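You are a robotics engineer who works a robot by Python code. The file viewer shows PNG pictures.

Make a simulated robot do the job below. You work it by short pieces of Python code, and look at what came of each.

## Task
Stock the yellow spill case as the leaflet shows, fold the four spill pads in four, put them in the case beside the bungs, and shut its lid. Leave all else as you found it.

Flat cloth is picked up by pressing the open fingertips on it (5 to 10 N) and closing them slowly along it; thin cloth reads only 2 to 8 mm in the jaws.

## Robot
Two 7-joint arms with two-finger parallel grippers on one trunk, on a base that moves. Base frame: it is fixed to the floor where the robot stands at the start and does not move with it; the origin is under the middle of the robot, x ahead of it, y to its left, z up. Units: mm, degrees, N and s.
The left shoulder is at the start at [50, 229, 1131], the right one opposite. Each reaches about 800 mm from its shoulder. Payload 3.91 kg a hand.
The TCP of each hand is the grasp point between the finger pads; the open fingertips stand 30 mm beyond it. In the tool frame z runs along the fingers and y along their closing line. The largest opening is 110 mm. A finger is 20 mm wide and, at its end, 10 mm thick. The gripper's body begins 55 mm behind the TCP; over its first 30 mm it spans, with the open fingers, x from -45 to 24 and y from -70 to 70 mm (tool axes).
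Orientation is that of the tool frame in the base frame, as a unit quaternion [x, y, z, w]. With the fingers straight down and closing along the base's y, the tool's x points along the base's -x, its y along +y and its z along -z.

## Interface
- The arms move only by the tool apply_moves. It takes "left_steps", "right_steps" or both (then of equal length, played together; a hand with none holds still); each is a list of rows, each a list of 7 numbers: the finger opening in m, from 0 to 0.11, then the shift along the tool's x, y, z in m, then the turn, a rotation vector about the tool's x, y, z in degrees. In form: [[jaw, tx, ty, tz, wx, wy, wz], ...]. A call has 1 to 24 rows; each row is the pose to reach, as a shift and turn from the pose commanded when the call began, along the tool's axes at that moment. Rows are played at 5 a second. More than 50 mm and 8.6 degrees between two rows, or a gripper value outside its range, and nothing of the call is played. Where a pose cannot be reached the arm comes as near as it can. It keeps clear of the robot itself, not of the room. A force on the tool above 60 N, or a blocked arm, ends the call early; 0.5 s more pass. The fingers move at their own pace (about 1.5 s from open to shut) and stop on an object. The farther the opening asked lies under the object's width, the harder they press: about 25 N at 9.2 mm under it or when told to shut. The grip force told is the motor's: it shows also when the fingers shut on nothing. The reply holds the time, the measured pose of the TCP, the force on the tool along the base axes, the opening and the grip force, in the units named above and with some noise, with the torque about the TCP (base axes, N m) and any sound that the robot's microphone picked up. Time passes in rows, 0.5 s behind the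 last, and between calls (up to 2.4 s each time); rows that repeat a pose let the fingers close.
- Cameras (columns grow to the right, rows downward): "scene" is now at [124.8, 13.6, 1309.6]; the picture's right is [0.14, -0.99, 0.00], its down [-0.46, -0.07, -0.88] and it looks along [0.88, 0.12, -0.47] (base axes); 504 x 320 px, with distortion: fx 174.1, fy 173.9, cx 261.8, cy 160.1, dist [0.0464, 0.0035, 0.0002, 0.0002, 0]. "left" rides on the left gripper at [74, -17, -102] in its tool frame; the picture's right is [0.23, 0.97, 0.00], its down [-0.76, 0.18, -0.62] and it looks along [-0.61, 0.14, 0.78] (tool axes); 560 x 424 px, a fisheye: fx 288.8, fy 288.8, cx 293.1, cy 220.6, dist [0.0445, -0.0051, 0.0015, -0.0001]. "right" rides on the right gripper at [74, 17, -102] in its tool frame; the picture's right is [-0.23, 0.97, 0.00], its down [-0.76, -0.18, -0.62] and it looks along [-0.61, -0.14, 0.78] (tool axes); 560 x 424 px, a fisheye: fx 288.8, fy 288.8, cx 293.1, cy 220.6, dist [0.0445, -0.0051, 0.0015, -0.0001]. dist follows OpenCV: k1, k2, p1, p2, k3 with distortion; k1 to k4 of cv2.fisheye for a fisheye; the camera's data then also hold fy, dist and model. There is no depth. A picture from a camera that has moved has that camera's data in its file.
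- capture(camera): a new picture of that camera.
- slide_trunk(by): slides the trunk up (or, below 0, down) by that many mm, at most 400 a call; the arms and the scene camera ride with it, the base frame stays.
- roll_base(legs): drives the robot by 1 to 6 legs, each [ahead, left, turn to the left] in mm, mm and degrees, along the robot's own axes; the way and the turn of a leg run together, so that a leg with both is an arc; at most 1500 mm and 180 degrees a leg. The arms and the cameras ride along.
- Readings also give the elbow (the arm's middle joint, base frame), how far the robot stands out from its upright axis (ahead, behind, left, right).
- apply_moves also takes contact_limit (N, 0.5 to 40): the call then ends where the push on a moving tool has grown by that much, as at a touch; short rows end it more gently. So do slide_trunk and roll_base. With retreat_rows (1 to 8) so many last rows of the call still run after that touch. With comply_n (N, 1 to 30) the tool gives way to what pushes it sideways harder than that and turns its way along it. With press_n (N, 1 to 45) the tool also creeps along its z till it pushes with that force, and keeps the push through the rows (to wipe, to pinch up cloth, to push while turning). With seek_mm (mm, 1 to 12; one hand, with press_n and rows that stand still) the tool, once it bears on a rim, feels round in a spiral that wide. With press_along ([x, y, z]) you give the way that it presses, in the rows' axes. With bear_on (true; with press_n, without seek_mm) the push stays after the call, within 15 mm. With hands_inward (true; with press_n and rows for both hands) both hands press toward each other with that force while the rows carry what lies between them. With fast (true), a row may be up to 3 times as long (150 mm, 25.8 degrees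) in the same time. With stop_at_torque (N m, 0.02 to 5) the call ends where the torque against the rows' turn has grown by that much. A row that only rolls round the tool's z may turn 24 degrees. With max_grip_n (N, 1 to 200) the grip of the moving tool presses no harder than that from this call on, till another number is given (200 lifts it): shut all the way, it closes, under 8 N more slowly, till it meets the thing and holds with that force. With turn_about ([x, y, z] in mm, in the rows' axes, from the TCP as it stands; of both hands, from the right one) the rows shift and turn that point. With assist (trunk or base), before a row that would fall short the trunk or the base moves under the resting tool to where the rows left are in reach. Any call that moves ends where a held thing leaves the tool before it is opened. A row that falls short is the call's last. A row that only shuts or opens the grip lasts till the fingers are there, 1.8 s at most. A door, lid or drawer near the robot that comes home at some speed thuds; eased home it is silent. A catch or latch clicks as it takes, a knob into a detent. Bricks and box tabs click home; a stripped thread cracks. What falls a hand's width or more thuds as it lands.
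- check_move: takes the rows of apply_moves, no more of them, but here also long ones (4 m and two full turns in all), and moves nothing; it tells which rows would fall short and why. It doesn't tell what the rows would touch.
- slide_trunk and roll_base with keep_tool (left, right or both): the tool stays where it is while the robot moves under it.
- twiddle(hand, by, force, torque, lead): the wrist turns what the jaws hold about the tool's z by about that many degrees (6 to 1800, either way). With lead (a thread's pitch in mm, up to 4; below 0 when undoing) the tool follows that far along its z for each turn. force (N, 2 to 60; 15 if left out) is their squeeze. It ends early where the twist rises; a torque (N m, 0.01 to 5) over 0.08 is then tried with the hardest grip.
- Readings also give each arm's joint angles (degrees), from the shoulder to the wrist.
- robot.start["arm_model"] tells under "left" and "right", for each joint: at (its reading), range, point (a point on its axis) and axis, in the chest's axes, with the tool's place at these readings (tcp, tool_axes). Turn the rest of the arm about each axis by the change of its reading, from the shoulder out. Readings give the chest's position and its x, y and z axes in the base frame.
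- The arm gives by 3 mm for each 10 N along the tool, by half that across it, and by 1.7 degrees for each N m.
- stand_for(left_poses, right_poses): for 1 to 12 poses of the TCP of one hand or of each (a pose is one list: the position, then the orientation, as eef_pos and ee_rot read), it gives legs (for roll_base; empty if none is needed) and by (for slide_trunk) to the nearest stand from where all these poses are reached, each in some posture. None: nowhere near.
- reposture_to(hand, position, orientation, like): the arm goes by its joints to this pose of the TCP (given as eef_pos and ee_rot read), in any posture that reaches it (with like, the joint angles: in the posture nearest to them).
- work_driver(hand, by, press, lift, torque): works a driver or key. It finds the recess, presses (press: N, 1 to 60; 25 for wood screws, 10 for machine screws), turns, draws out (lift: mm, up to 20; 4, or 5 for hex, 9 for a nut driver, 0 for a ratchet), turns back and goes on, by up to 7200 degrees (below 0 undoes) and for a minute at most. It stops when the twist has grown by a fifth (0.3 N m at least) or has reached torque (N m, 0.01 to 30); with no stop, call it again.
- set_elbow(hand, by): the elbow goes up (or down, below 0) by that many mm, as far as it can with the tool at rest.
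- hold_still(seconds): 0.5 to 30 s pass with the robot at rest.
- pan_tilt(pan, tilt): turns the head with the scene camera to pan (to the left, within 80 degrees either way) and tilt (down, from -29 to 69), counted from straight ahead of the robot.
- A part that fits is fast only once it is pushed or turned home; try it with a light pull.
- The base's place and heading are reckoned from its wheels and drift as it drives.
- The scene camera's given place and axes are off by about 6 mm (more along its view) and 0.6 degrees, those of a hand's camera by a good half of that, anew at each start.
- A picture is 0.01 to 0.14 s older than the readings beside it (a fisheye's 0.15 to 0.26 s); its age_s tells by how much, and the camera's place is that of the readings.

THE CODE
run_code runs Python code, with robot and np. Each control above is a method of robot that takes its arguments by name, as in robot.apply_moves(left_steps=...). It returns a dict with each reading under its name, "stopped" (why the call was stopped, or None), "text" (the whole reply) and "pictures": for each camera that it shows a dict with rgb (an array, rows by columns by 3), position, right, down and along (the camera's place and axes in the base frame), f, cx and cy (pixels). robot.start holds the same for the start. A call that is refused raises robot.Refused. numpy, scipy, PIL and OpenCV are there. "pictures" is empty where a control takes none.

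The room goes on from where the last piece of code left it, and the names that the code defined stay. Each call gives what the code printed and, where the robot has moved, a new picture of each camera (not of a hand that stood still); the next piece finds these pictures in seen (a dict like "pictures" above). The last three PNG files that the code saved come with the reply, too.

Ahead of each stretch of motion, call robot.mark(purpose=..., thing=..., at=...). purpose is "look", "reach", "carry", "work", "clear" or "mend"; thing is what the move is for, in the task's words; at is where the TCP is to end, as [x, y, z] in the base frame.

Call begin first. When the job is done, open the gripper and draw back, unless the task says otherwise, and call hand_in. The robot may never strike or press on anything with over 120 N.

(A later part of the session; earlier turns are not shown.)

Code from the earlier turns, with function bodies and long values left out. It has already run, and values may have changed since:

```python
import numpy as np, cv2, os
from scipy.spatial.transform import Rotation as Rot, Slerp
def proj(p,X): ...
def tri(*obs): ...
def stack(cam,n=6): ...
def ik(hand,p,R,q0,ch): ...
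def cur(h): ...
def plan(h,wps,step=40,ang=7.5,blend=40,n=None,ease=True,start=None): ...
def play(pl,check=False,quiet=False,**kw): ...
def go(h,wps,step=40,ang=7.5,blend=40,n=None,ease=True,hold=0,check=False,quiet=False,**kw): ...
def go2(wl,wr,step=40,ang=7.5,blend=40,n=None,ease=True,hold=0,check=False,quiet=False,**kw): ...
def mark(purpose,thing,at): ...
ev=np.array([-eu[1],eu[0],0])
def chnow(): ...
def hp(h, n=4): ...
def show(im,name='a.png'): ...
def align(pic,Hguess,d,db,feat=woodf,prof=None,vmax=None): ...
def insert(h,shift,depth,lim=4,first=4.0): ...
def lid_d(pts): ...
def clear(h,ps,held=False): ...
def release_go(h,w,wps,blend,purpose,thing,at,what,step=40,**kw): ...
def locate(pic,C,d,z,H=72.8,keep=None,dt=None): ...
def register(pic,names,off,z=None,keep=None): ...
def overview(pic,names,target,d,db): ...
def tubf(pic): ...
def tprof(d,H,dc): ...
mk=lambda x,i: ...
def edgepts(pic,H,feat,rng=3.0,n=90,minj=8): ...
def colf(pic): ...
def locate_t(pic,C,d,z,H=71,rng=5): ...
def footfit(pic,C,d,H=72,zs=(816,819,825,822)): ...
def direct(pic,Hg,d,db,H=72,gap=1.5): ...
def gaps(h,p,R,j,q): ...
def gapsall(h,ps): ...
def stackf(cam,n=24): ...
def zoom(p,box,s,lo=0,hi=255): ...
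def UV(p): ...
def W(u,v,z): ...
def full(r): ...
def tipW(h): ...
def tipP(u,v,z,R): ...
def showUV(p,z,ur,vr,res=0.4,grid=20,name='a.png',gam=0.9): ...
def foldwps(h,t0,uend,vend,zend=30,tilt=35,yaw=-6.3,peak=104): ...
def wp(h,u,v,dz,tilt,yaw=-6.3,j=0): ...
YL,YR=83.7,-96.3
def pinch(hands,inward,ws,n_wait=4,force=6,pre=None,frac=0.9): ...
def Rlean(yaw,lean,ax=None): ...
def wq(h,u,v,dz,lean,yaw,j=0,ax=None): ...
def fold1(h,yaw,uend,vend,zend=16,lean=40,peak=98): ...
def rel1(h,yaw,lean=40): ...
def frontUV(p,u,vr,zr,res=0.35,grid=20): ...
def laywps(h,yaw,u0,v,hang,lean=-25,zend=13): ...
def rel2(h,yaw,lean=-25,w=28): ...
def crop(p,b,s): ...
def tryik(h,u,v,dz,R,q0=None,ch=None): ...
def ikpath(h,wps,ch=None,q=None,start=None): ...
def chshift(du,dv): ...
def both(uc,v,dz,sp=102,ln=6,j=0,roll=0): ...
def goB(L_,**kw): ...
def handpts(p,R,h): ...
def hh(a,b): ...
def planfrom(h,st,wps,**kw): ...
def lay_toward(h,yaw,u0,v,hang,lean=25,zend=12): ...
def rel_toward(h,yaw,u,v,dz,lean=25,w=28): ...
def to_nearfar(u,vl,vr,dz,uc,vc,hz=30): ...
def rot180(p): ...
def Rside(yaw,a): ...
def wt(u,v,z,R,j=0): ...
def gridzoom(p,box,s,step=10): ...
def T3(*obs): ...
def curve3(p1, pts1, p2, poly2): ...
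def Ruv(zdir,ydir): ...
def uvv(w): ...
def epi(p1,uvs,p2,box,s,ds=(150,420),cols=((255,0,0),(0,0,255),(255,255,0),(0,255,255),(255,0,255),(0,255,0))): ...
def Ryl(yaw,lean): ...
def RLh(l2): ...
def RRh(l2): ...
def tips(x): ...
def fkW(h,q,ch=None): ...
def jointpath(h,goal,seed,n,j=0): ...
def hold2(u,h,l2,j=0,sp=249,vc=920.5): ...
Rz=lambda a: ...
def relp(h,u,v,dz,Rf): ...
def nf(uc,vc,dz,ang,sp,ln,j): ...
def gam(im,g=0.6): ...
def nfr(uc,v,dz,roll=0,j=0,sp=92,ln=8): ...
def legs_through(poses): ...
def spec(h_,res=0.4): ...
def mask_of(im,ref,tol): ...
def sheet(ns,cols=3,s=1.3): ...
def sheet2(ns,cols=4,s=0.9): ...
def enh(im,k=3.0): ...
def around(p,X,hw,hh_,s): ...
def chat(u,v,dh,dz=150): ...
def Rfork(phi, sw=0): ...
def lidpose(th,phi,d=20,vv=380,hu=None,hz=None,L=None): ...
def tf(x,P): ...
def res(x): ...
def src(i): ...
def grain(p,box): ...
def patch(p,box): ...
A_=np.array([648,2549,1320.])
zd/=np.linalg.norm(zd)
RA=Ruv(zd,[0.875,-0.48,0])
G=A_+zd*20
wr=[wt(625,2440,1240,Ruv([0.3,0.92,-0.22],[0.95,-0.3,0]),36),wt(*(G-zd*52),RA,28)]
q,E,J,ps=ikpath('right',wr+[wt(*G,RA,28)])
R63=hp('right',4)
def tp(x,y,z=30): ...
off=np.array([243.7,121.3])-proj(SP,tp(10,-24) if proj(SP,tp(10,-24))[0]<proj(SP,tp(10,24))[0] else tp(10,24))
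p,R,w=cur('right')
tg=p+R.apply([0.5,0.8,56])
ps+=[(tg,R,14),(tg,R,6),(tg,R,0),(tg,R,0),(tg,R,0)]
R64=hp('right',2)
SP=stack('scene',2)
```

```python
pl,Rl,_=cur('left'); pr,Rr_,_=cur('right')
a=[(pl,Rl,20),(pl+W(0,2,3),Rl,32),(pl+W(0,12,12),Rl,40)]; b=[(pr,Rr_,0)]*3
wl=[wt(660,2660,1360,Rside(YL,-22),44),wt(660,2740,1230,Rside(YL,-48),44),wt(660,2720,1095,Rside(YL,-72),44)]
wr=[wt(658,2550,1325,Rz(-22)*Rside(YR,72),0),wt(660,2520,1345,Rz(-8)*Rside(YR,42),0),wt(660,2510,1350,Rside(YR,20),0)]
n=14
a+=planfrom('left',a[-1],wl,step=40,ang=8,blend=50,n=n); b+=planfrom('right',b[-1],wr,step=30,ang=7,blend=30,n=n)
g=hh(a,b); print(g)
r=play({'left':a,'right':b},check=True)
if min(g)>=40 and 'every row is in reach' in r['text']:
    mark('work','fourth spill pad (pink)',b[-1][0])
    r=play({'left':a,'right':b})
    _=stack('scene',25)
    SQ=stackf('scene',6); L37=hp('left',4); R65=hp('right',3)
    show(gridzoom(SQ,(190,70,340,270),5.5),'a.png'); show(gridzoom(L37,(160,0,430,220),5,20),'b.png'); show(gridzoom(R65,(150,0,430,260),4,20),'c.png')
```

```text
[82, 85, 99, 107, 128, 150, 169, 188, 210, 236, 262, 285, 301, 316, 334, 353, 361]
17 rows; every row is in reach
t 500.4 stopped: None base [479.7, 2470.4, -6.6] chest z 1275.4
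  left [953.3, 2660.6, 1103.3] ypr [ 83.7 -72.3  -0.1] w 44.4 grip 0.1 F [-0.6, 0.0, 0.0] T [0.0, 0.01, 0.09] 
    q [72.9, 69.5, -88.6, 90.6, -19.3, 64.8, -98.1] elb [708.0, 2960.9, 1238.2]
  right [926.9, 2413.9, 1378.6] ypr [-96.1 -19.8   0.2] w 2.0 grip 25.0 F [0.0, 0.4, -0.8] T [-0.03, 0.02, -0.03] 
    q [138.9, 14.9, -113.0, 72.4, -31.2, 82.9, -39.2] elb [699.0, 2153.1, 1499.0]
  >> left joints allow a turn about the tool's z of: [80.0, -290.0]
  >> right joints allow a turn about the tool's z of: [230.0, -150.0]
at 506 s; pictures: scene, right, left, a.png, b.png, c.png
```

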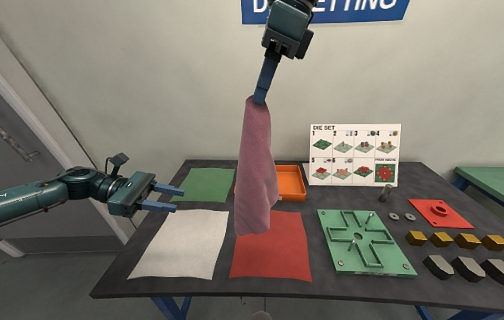

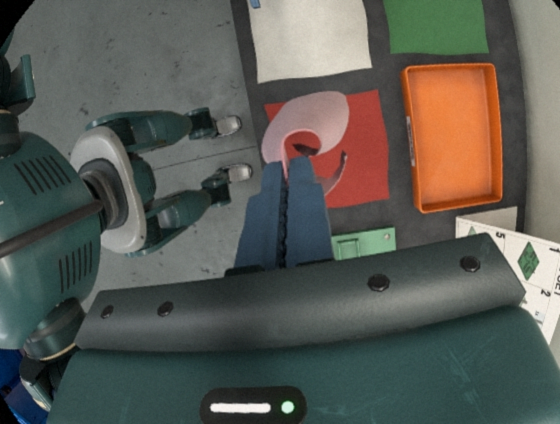

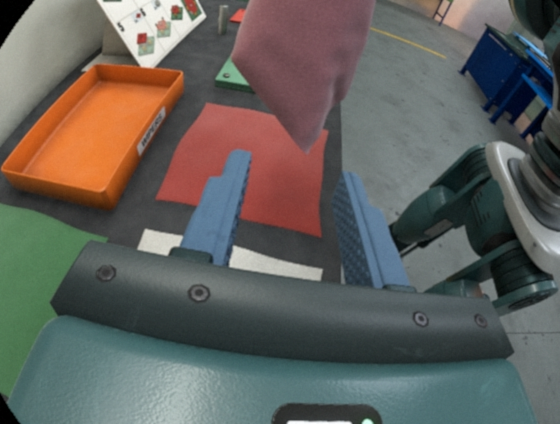

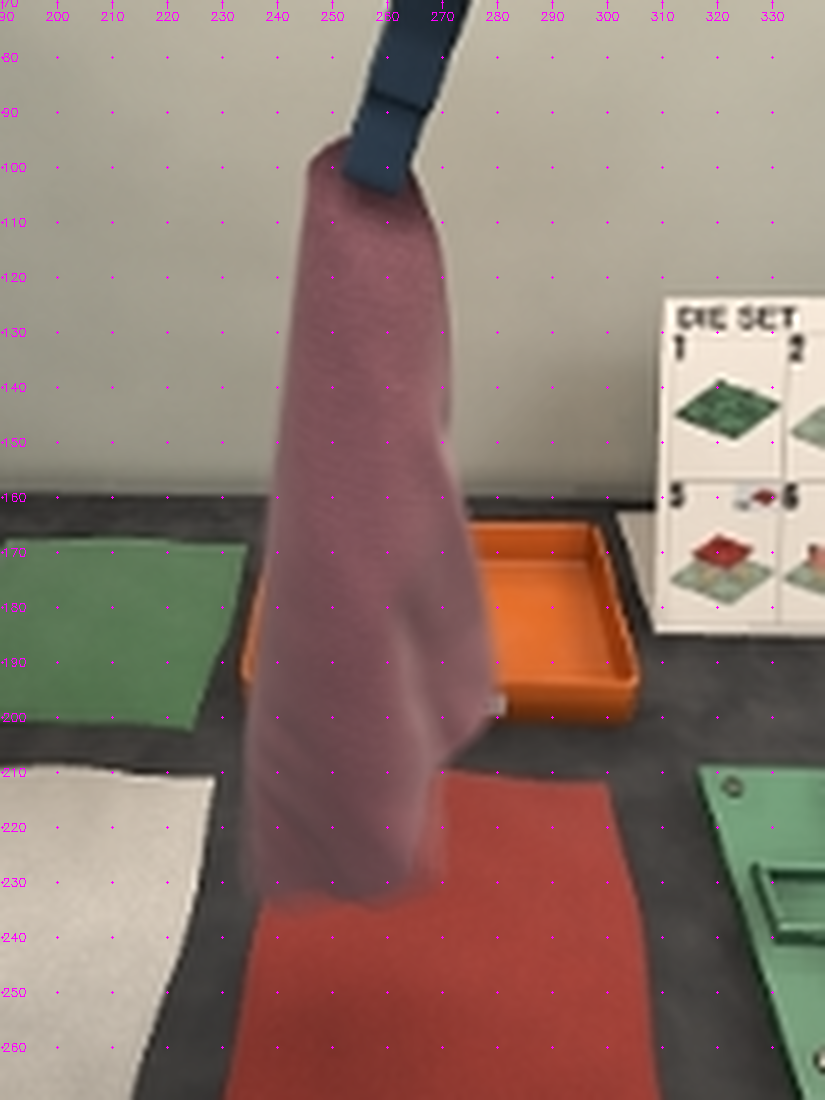

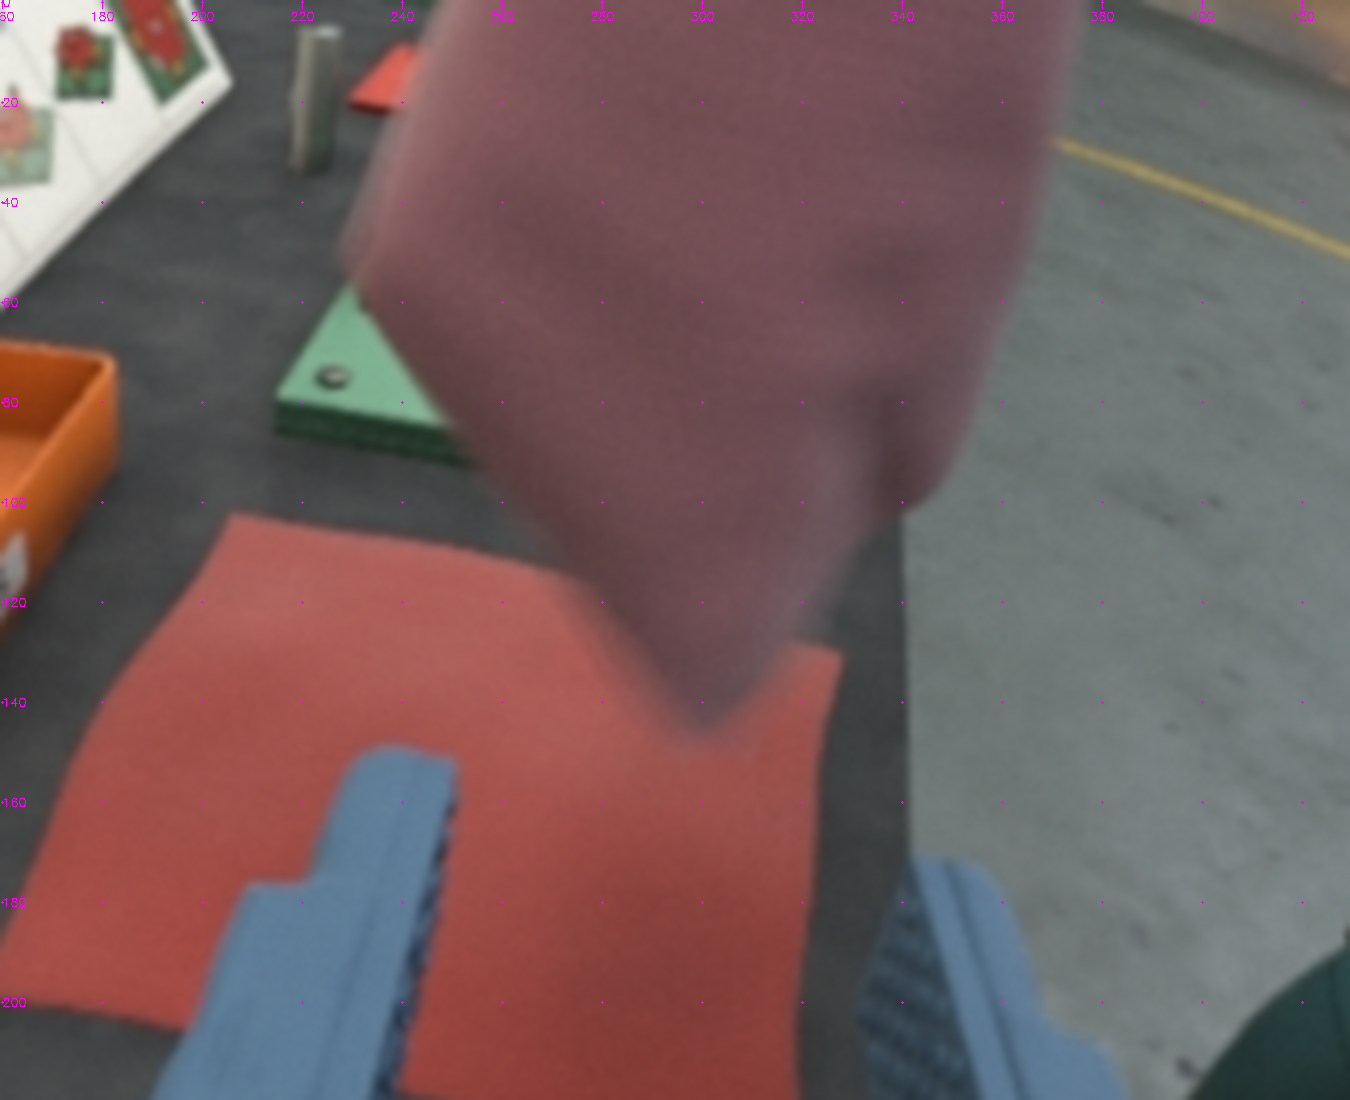

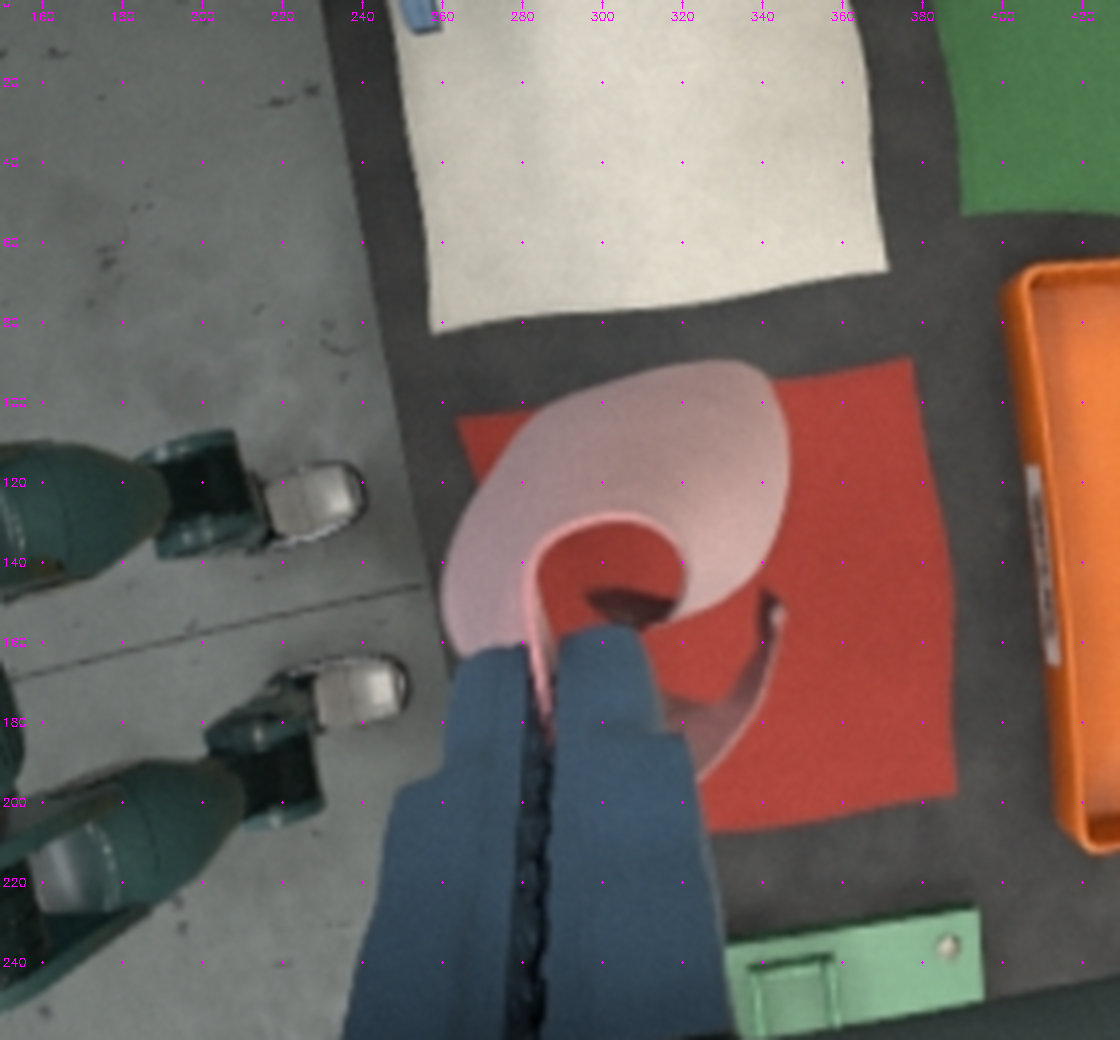

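```python
_=stack('scene',25)
SQ=stackf('scene',8); L37=hp('left',8); R65=hp('right',6)
print(tipW('right').round(1),UV(R65['position']).round())
im=epi(L37,[(301,147),(228,52),(346,99)],SQ,(225,170,295,250),12,ds=(200,420)); 
im2=epi(R65,[(340,147),(297,148),(330,90),(345,155)],SQ,(225,150,295,230),12,ds=(330,520))
show(np.hstack([im,im2]),'a.png')
show(epi(R65,[(340,147),(297,148),(330,90),(345,155)],L37,(190,0,380,160),7,ds=(330,540)),'b.png')
show(gridzoom(R65,(250,80,370,210),9,10),'c.png')
```

```text
[ 660.9 2510.1 1350.4] [ 678. 2533. 1499.]
at 508 s; pictures: a.png, b.png, c.png
```

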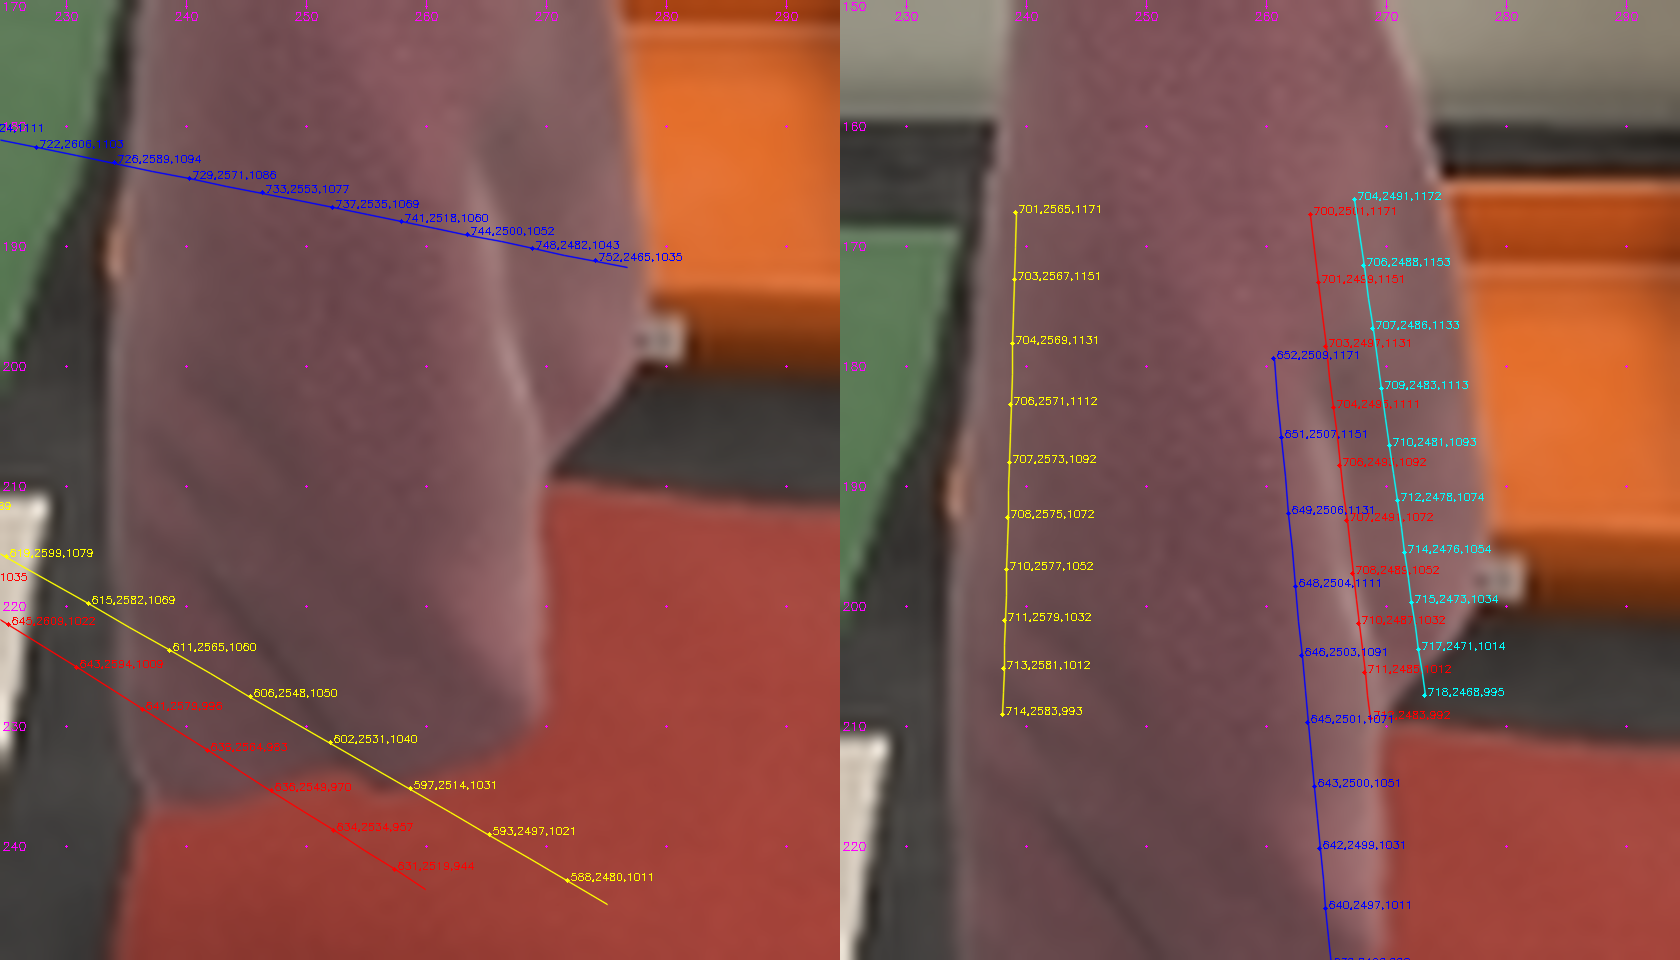

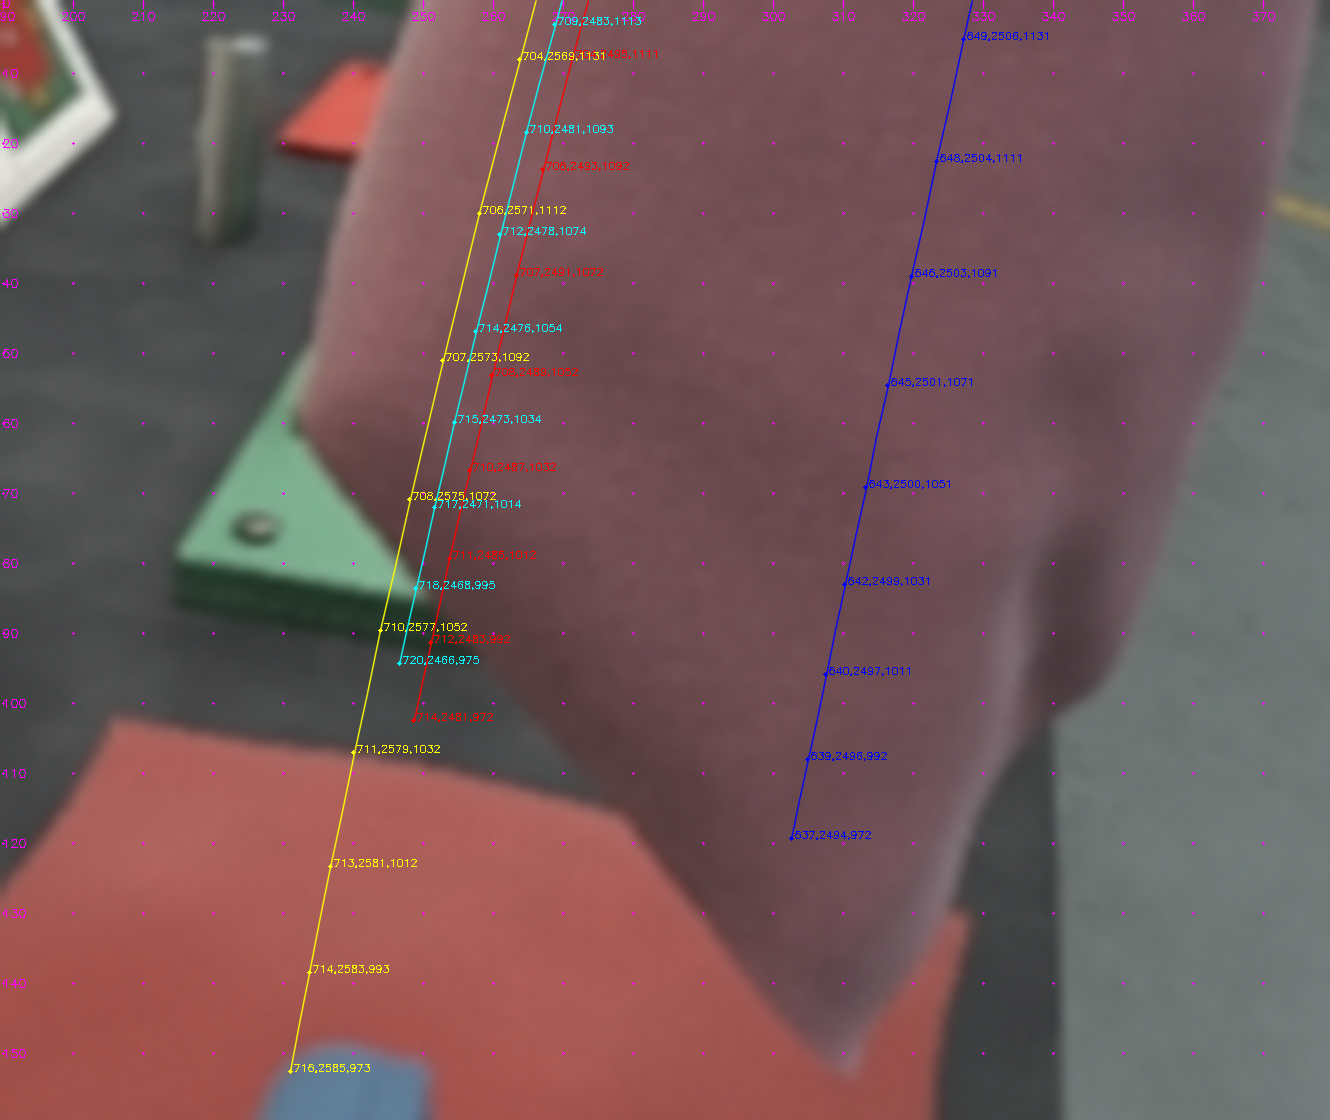

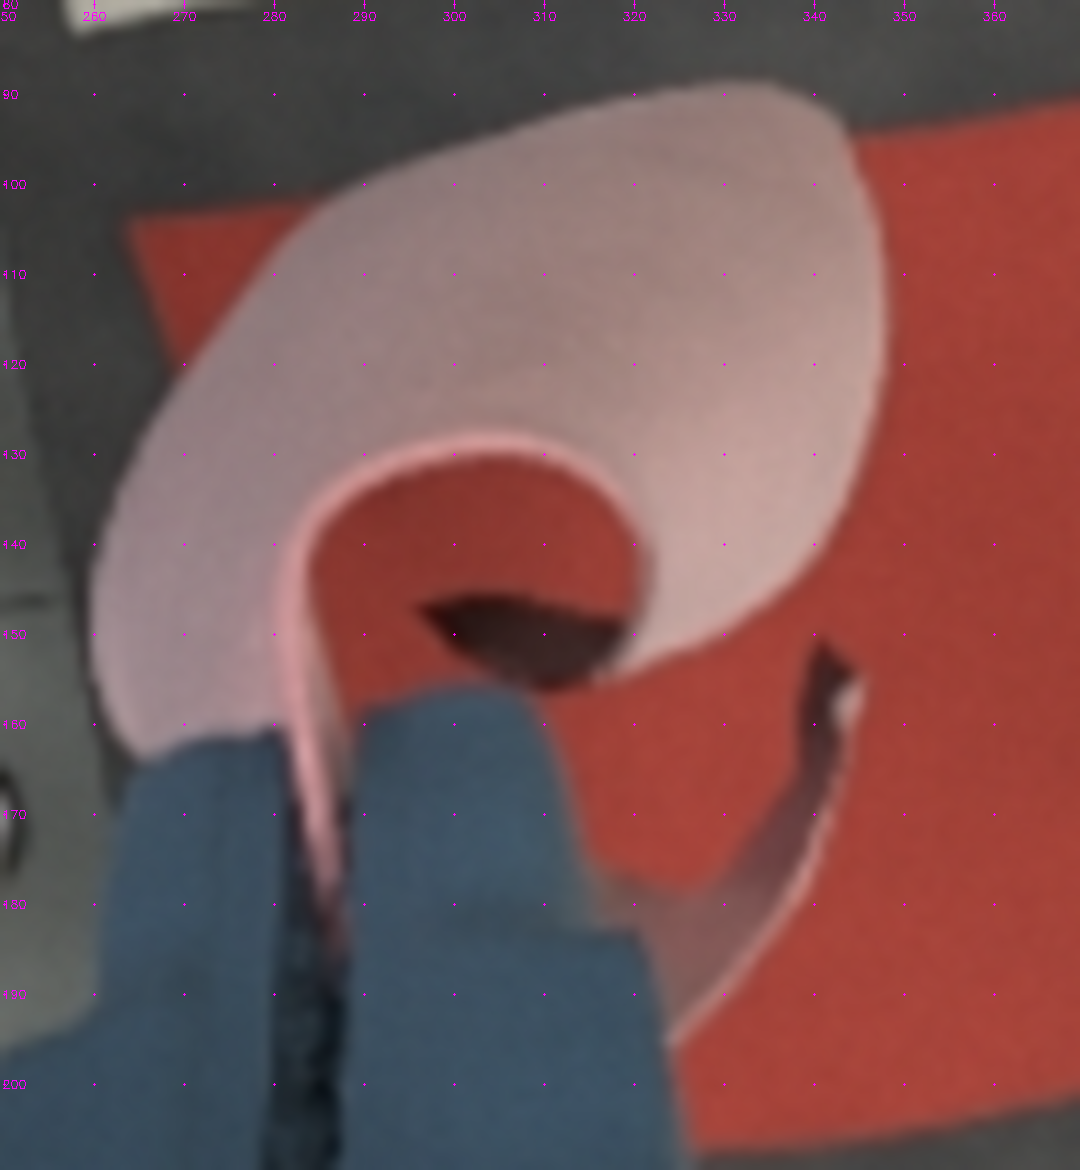

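```python
X,e=tri((L37,np.array([310.5,153.5])),(SQ,np.array([238,237.5])+[2.3,1])); print('lowest',UV(X).round(),e,'diag',round(np.linalg.norm(X-W(*tipW('right')))+21))
zd=np.array([-0.03,-0.98,-0.2]); zd/=np.linalg.norm(zd)
RL=Ruv(zd,[-1,0,0]); print(UV(RL.apply([1,0,0])).round(2),UV(cur('left')[1].apply([0,1,0])).round(2))
wr=[wt(615,2500,1330,Rz(58)*Rside(YR,14),0)]; wl=[wt(668,2635,1078,RL,36)]
for h,w_ in (('left',wl),('right',wr)):
    q,E,J,ps=ikpath(h,w_); print(np.round(q),E)
# final hold, for the wrist's range
for yw in (40,50,60,70,83.7):
  for ln in (20,35):
    Rh=Rot.from_rotvec(-np.radians(20)*ev)*Rside(yw,ln)
    qq,ep,er,J=ik('right',tipP(700,2380,1250,Rh),Rh,q,chnow()); print(yw,ln,qq.round(),ep,er)
mark('reach','fourth spill pad (pink)',wl[-1][0])
r=go2(wl,wr,step=16,ang=5.5)
_=stack('scene',45)
SR=stackf('scene',8); L38=hp('left',6); R66=hp('right',6)
show(gridzoom(L38,(170,0,420,220),5.5,20),'a.png'); show(np.hstack([gridzoom(SR,(200,150,300,270),7),gridzoom(R66,(250,80,370,220),6,10)]),'b.png')
```

```text
lowest [ 625. 2567.  977.] [1.5, 0.7] diag 400
[ 0.  -0.2  1. ] [-1.  0. -0.]
[  68.   59.  -88.   91.  -15.   56. -102.] [0. 0.]
[ 131.   12. -102.   71.  -37.  101.  -88.] [0. 0.]
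40 20 [ 108.   46.  -82.  103.  -78.   80. -170.] 0.0 0.0
40 35 [  74.   41.  -39.  106.  -90.   92. -170.] 7.5 3.7
50 20 [  94.   43.  -63.  107.  -90.   92. -170.] 11.1 5.5
50 35 [  80.   45.  -48.  110.  -90.   87. -170.] 19.8 10.1
60 20 [ 102.   45.  -73.  111.  -90.   85. -170.] 23.0 11.9
60 35 [  93.   51.  -65.  116.  -90.   75. -170.] 30.1 16.3
70 20 [ 120.   46.  -96.  117.  -90.   71. -170.] 32.6 18.0
70 35 [ 146.   47. -135.  124.  -90.   29. -170.] 35.5 21.5
83.7 20 [ 156.   31. -145.  125.  -96.   27. -170.] 39.3 23.1
83.7 35 [ 151.   42. -145.  126. -104.   17. -170.] 41.4 23.4
t 511.2 stopped: None base [479.7, 2470.4, -6.6] chest z 1276.0
  left [952.0, 2575.9, 1084.0] ypr [ 82.4 -78.3   0.2] w 35.4 grip 0.2 F [-0.8, 0.1, 0.1] T [-0.02, 0.03, 0.11] 
    q [67.0, 59.4, -86.4, 91.4, -16.0, 56.2, -101.4] elb [744.9, 2930.1, 1209.0]
  right [886.3, 2414.5, 1358.7] ypr [-38.3 -14.1  -0.3] w 2.0 grip 25.1 F [0.0, 0.0, -0.7] T [0.0, 0.03, -0.03] 
    q [130.5, 12.1, -101.3, 70.9, -37.5, 101.0, -87.0] elb [731.2, 2165.9, 1473.0]
  >> left joints allow a turn about the tool's z of: [80.0, -300.0]
  >> right joints allow a turn about the tool's z of: [280.0, -90.0]
at 514 s; pictures: scene, right, left, a.png, b.png
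```

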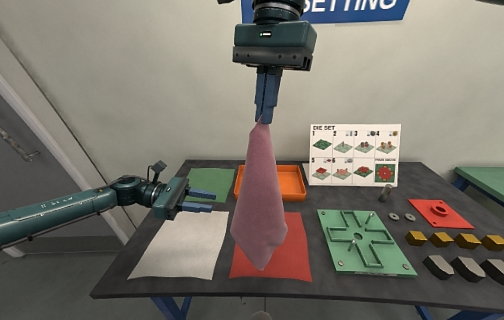

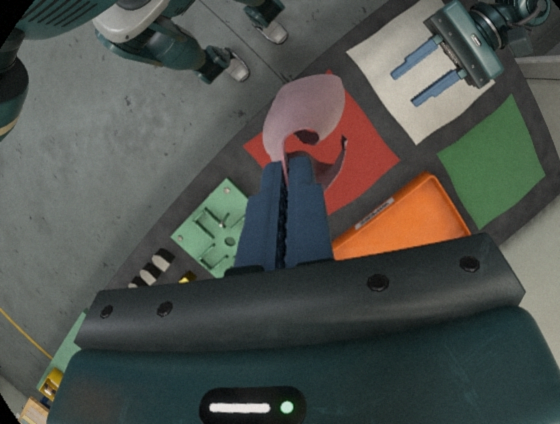

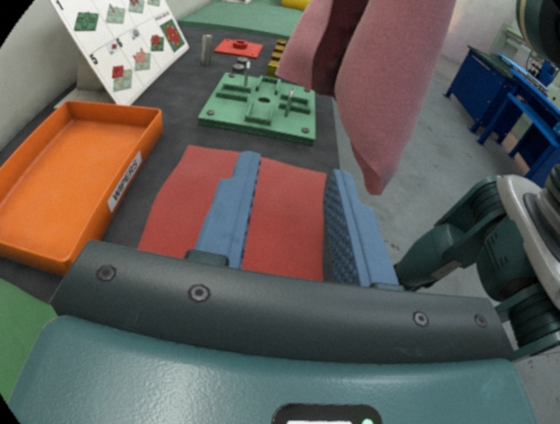

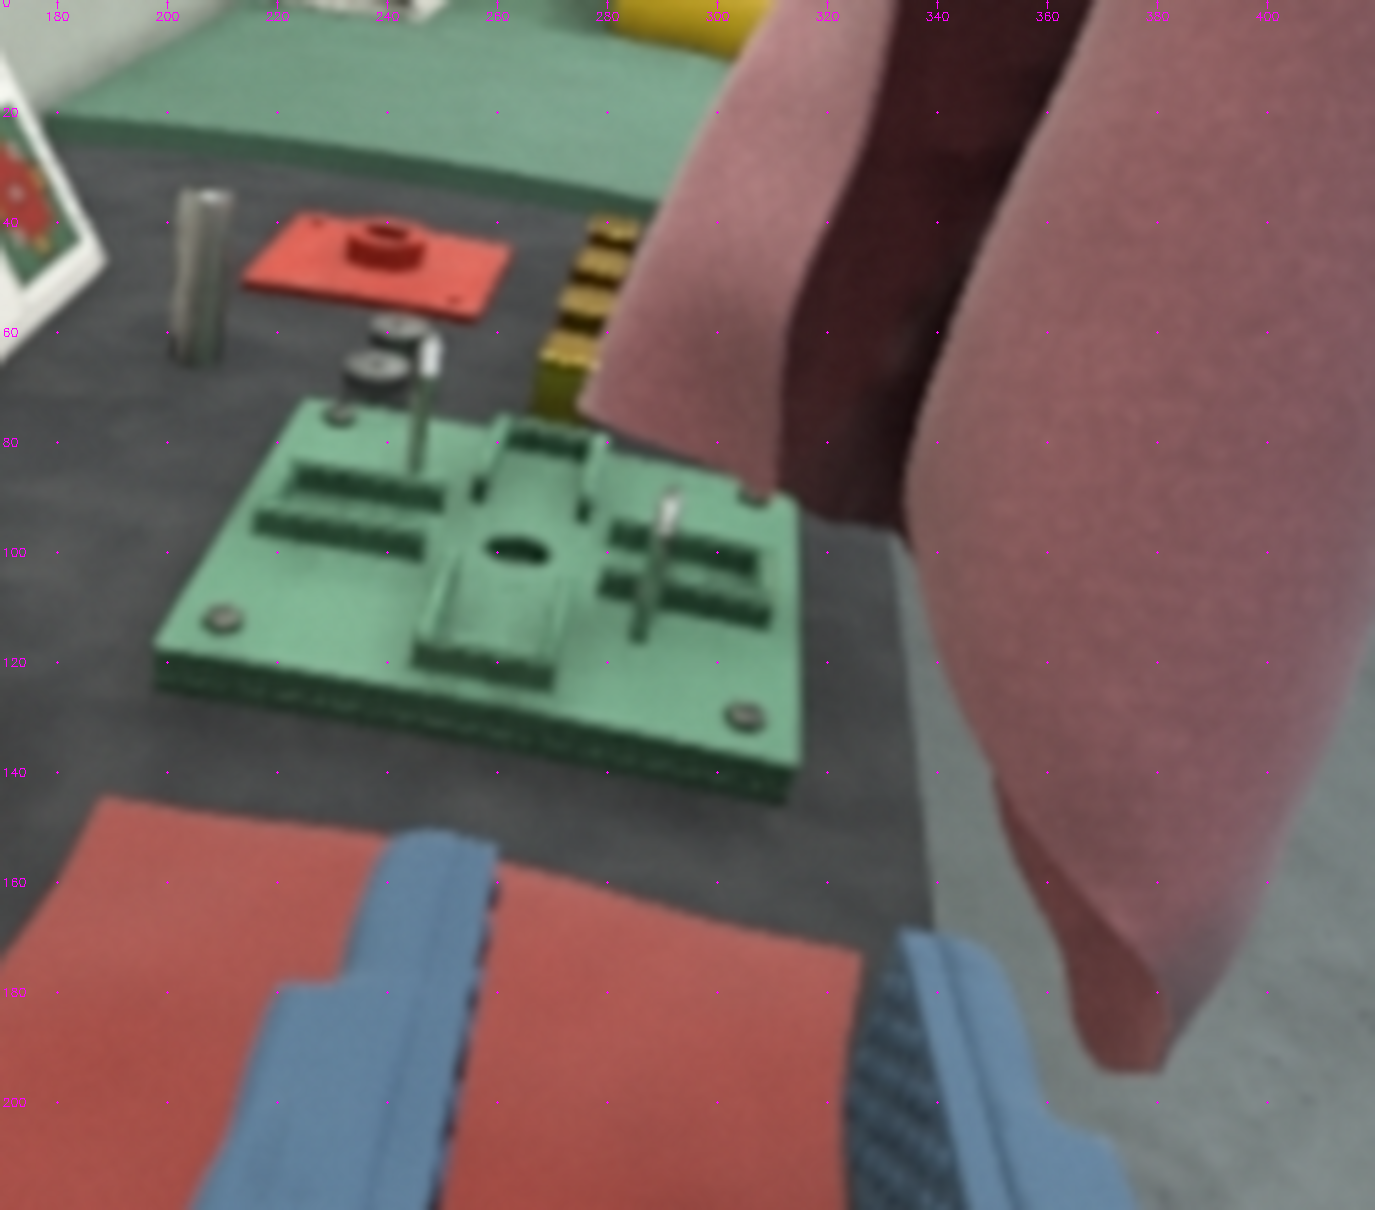

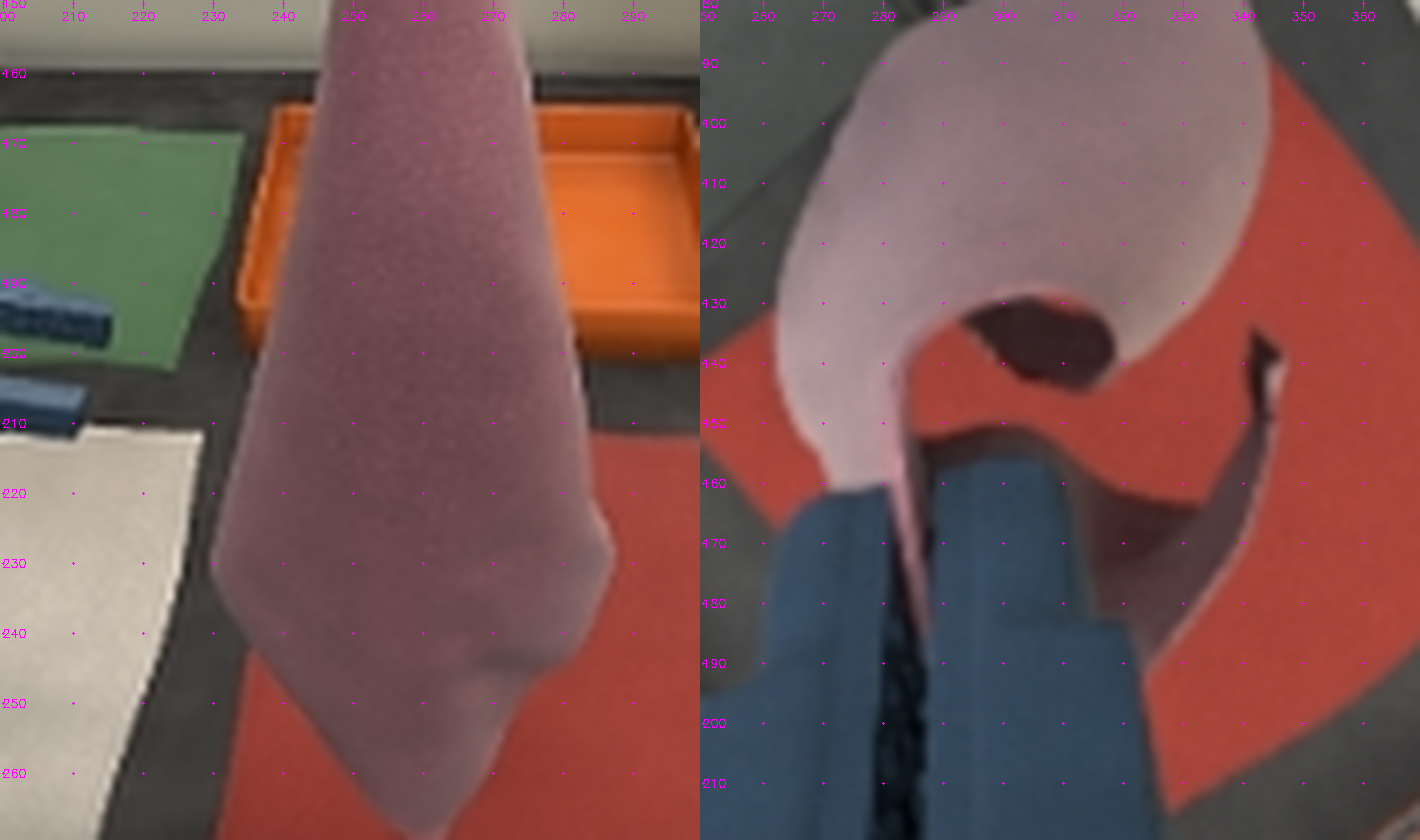

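```python
print('E');E_=T3((L38,(310.5,91)),(R66,(341.5,134)))
print('edge up');T3((L38,(313,62)),(R66,(346.5,139.5)))
print('bulge');T3((L38,(275,74)),(R66,(340,168)))
show(epi(R66,[(341.5,134),(346.5,139.5),(343,155),(338,172),(318,140),(344,98)],L38,(250,0,380,130),9,ds=(330,500)),'a.png')
print(tipW('left').round(),tipW('right').round())
```

```text
E
[ 658.3 2529.7 1081.9] [1.1, 0.6]
edge up
[ 663.2 2530.2 1106.4] [1.8, 1.0]
bulge
[ 690.9 2496.3 1077.3] [4.2, 2.6]
[ 667. 2634. 1078.] [ 614. 2500. 1330.]
at 514 s; pictures: a.png
```

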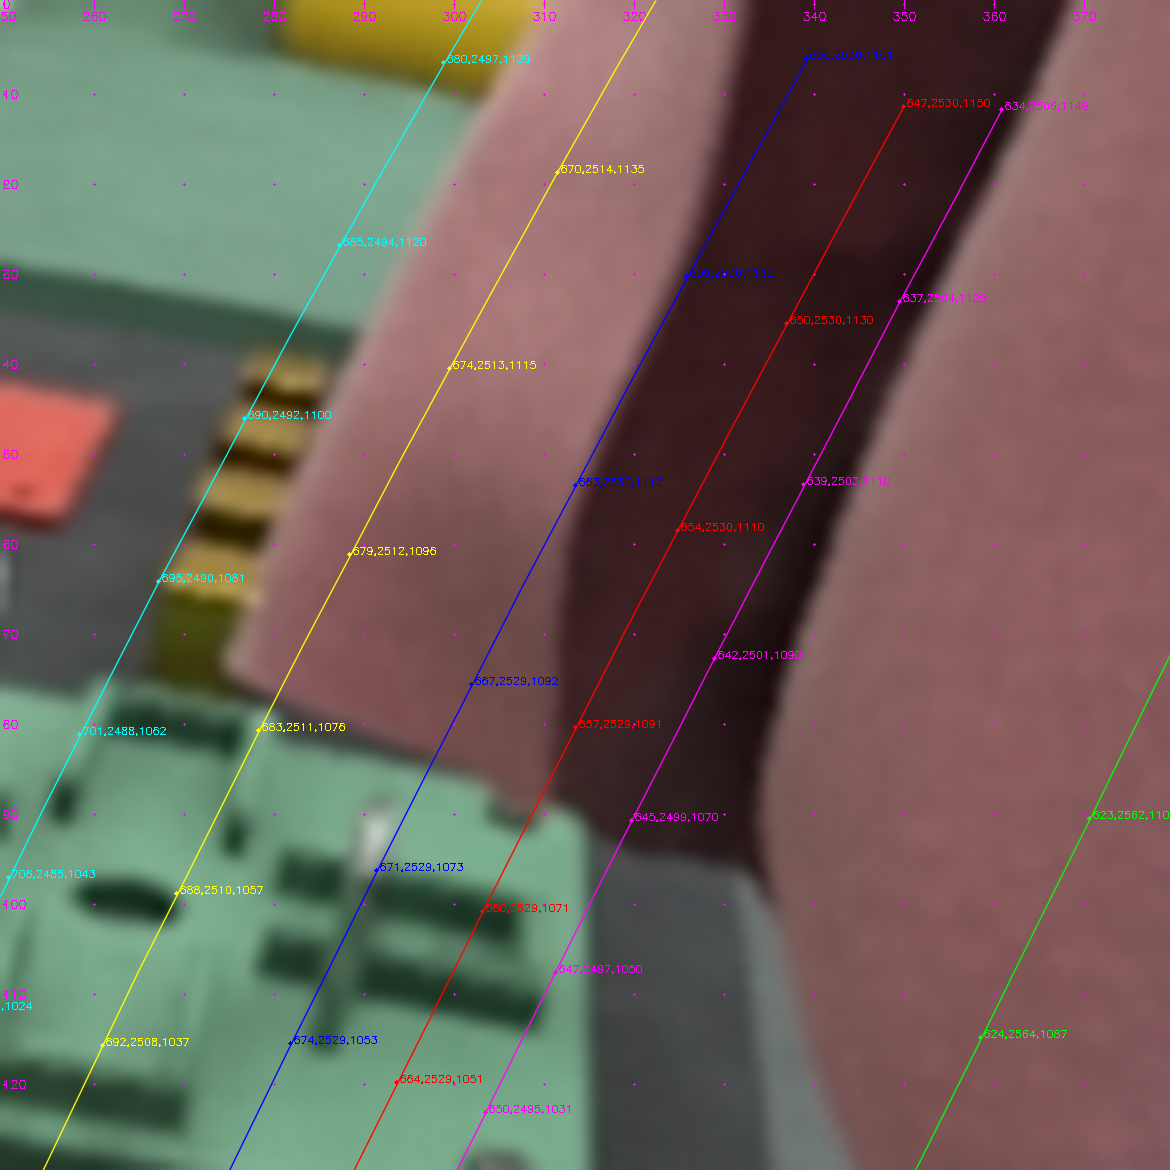

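```python
zd=np.array([0.21,-0.96,-0.2]); zd/=np.linalg.norm(zd); RL2=Ruv(zd,[-0.98,-0.21,0])
G=np.array([670.5,2511,1094.])
wl=[wt(*(G-zd*60),RL2,30),wt(*G,RL2,30)]
q,E,J,ps=ikpath('left',wl); print(q.round(),E)
mark('reach','fourth spill pad (pink)',wl[-1][0])
r=go('left',wl,step=22,blend=20)
L39=hp('left',2); R67=hp('right',2)
show(np.hstack([gridzoom(L39,(200,60,400,260),4.5,20),gridzoom(R67,(290,80,400,190),8.18,10)[:900]]) if False else gridzoom(L39,(200,60,400,260),4.5,20),'a.png'); show(gridzoom(R67,(290,80,400,190),8,10),'b.png')
```

```text
[ 70.  51. -91. 108. -19.  18. -92.] [0. 0.]
t 516.3 stopped: None base [479.7, 2470.4, -6.6] chest z 1275.9
  left [934.8, 2452.7, 1100.4] ypr [ 97.9 -78.3   1.6] w 29.5 grip 0.0 F [-0.4, 0.1, -0.3] T [-0.06, 0.04, 0.06] 
    q [70.3, 50.9, -91.1, 108.3, -19.6, 17.6, -90.9] elb [778.1, 2896.9, 1203.9]
  >> left joints allow a turn about the tool's z of: [120.0, -330.0]
at 517 s; pictures: scene, left, a.png, b.png
```

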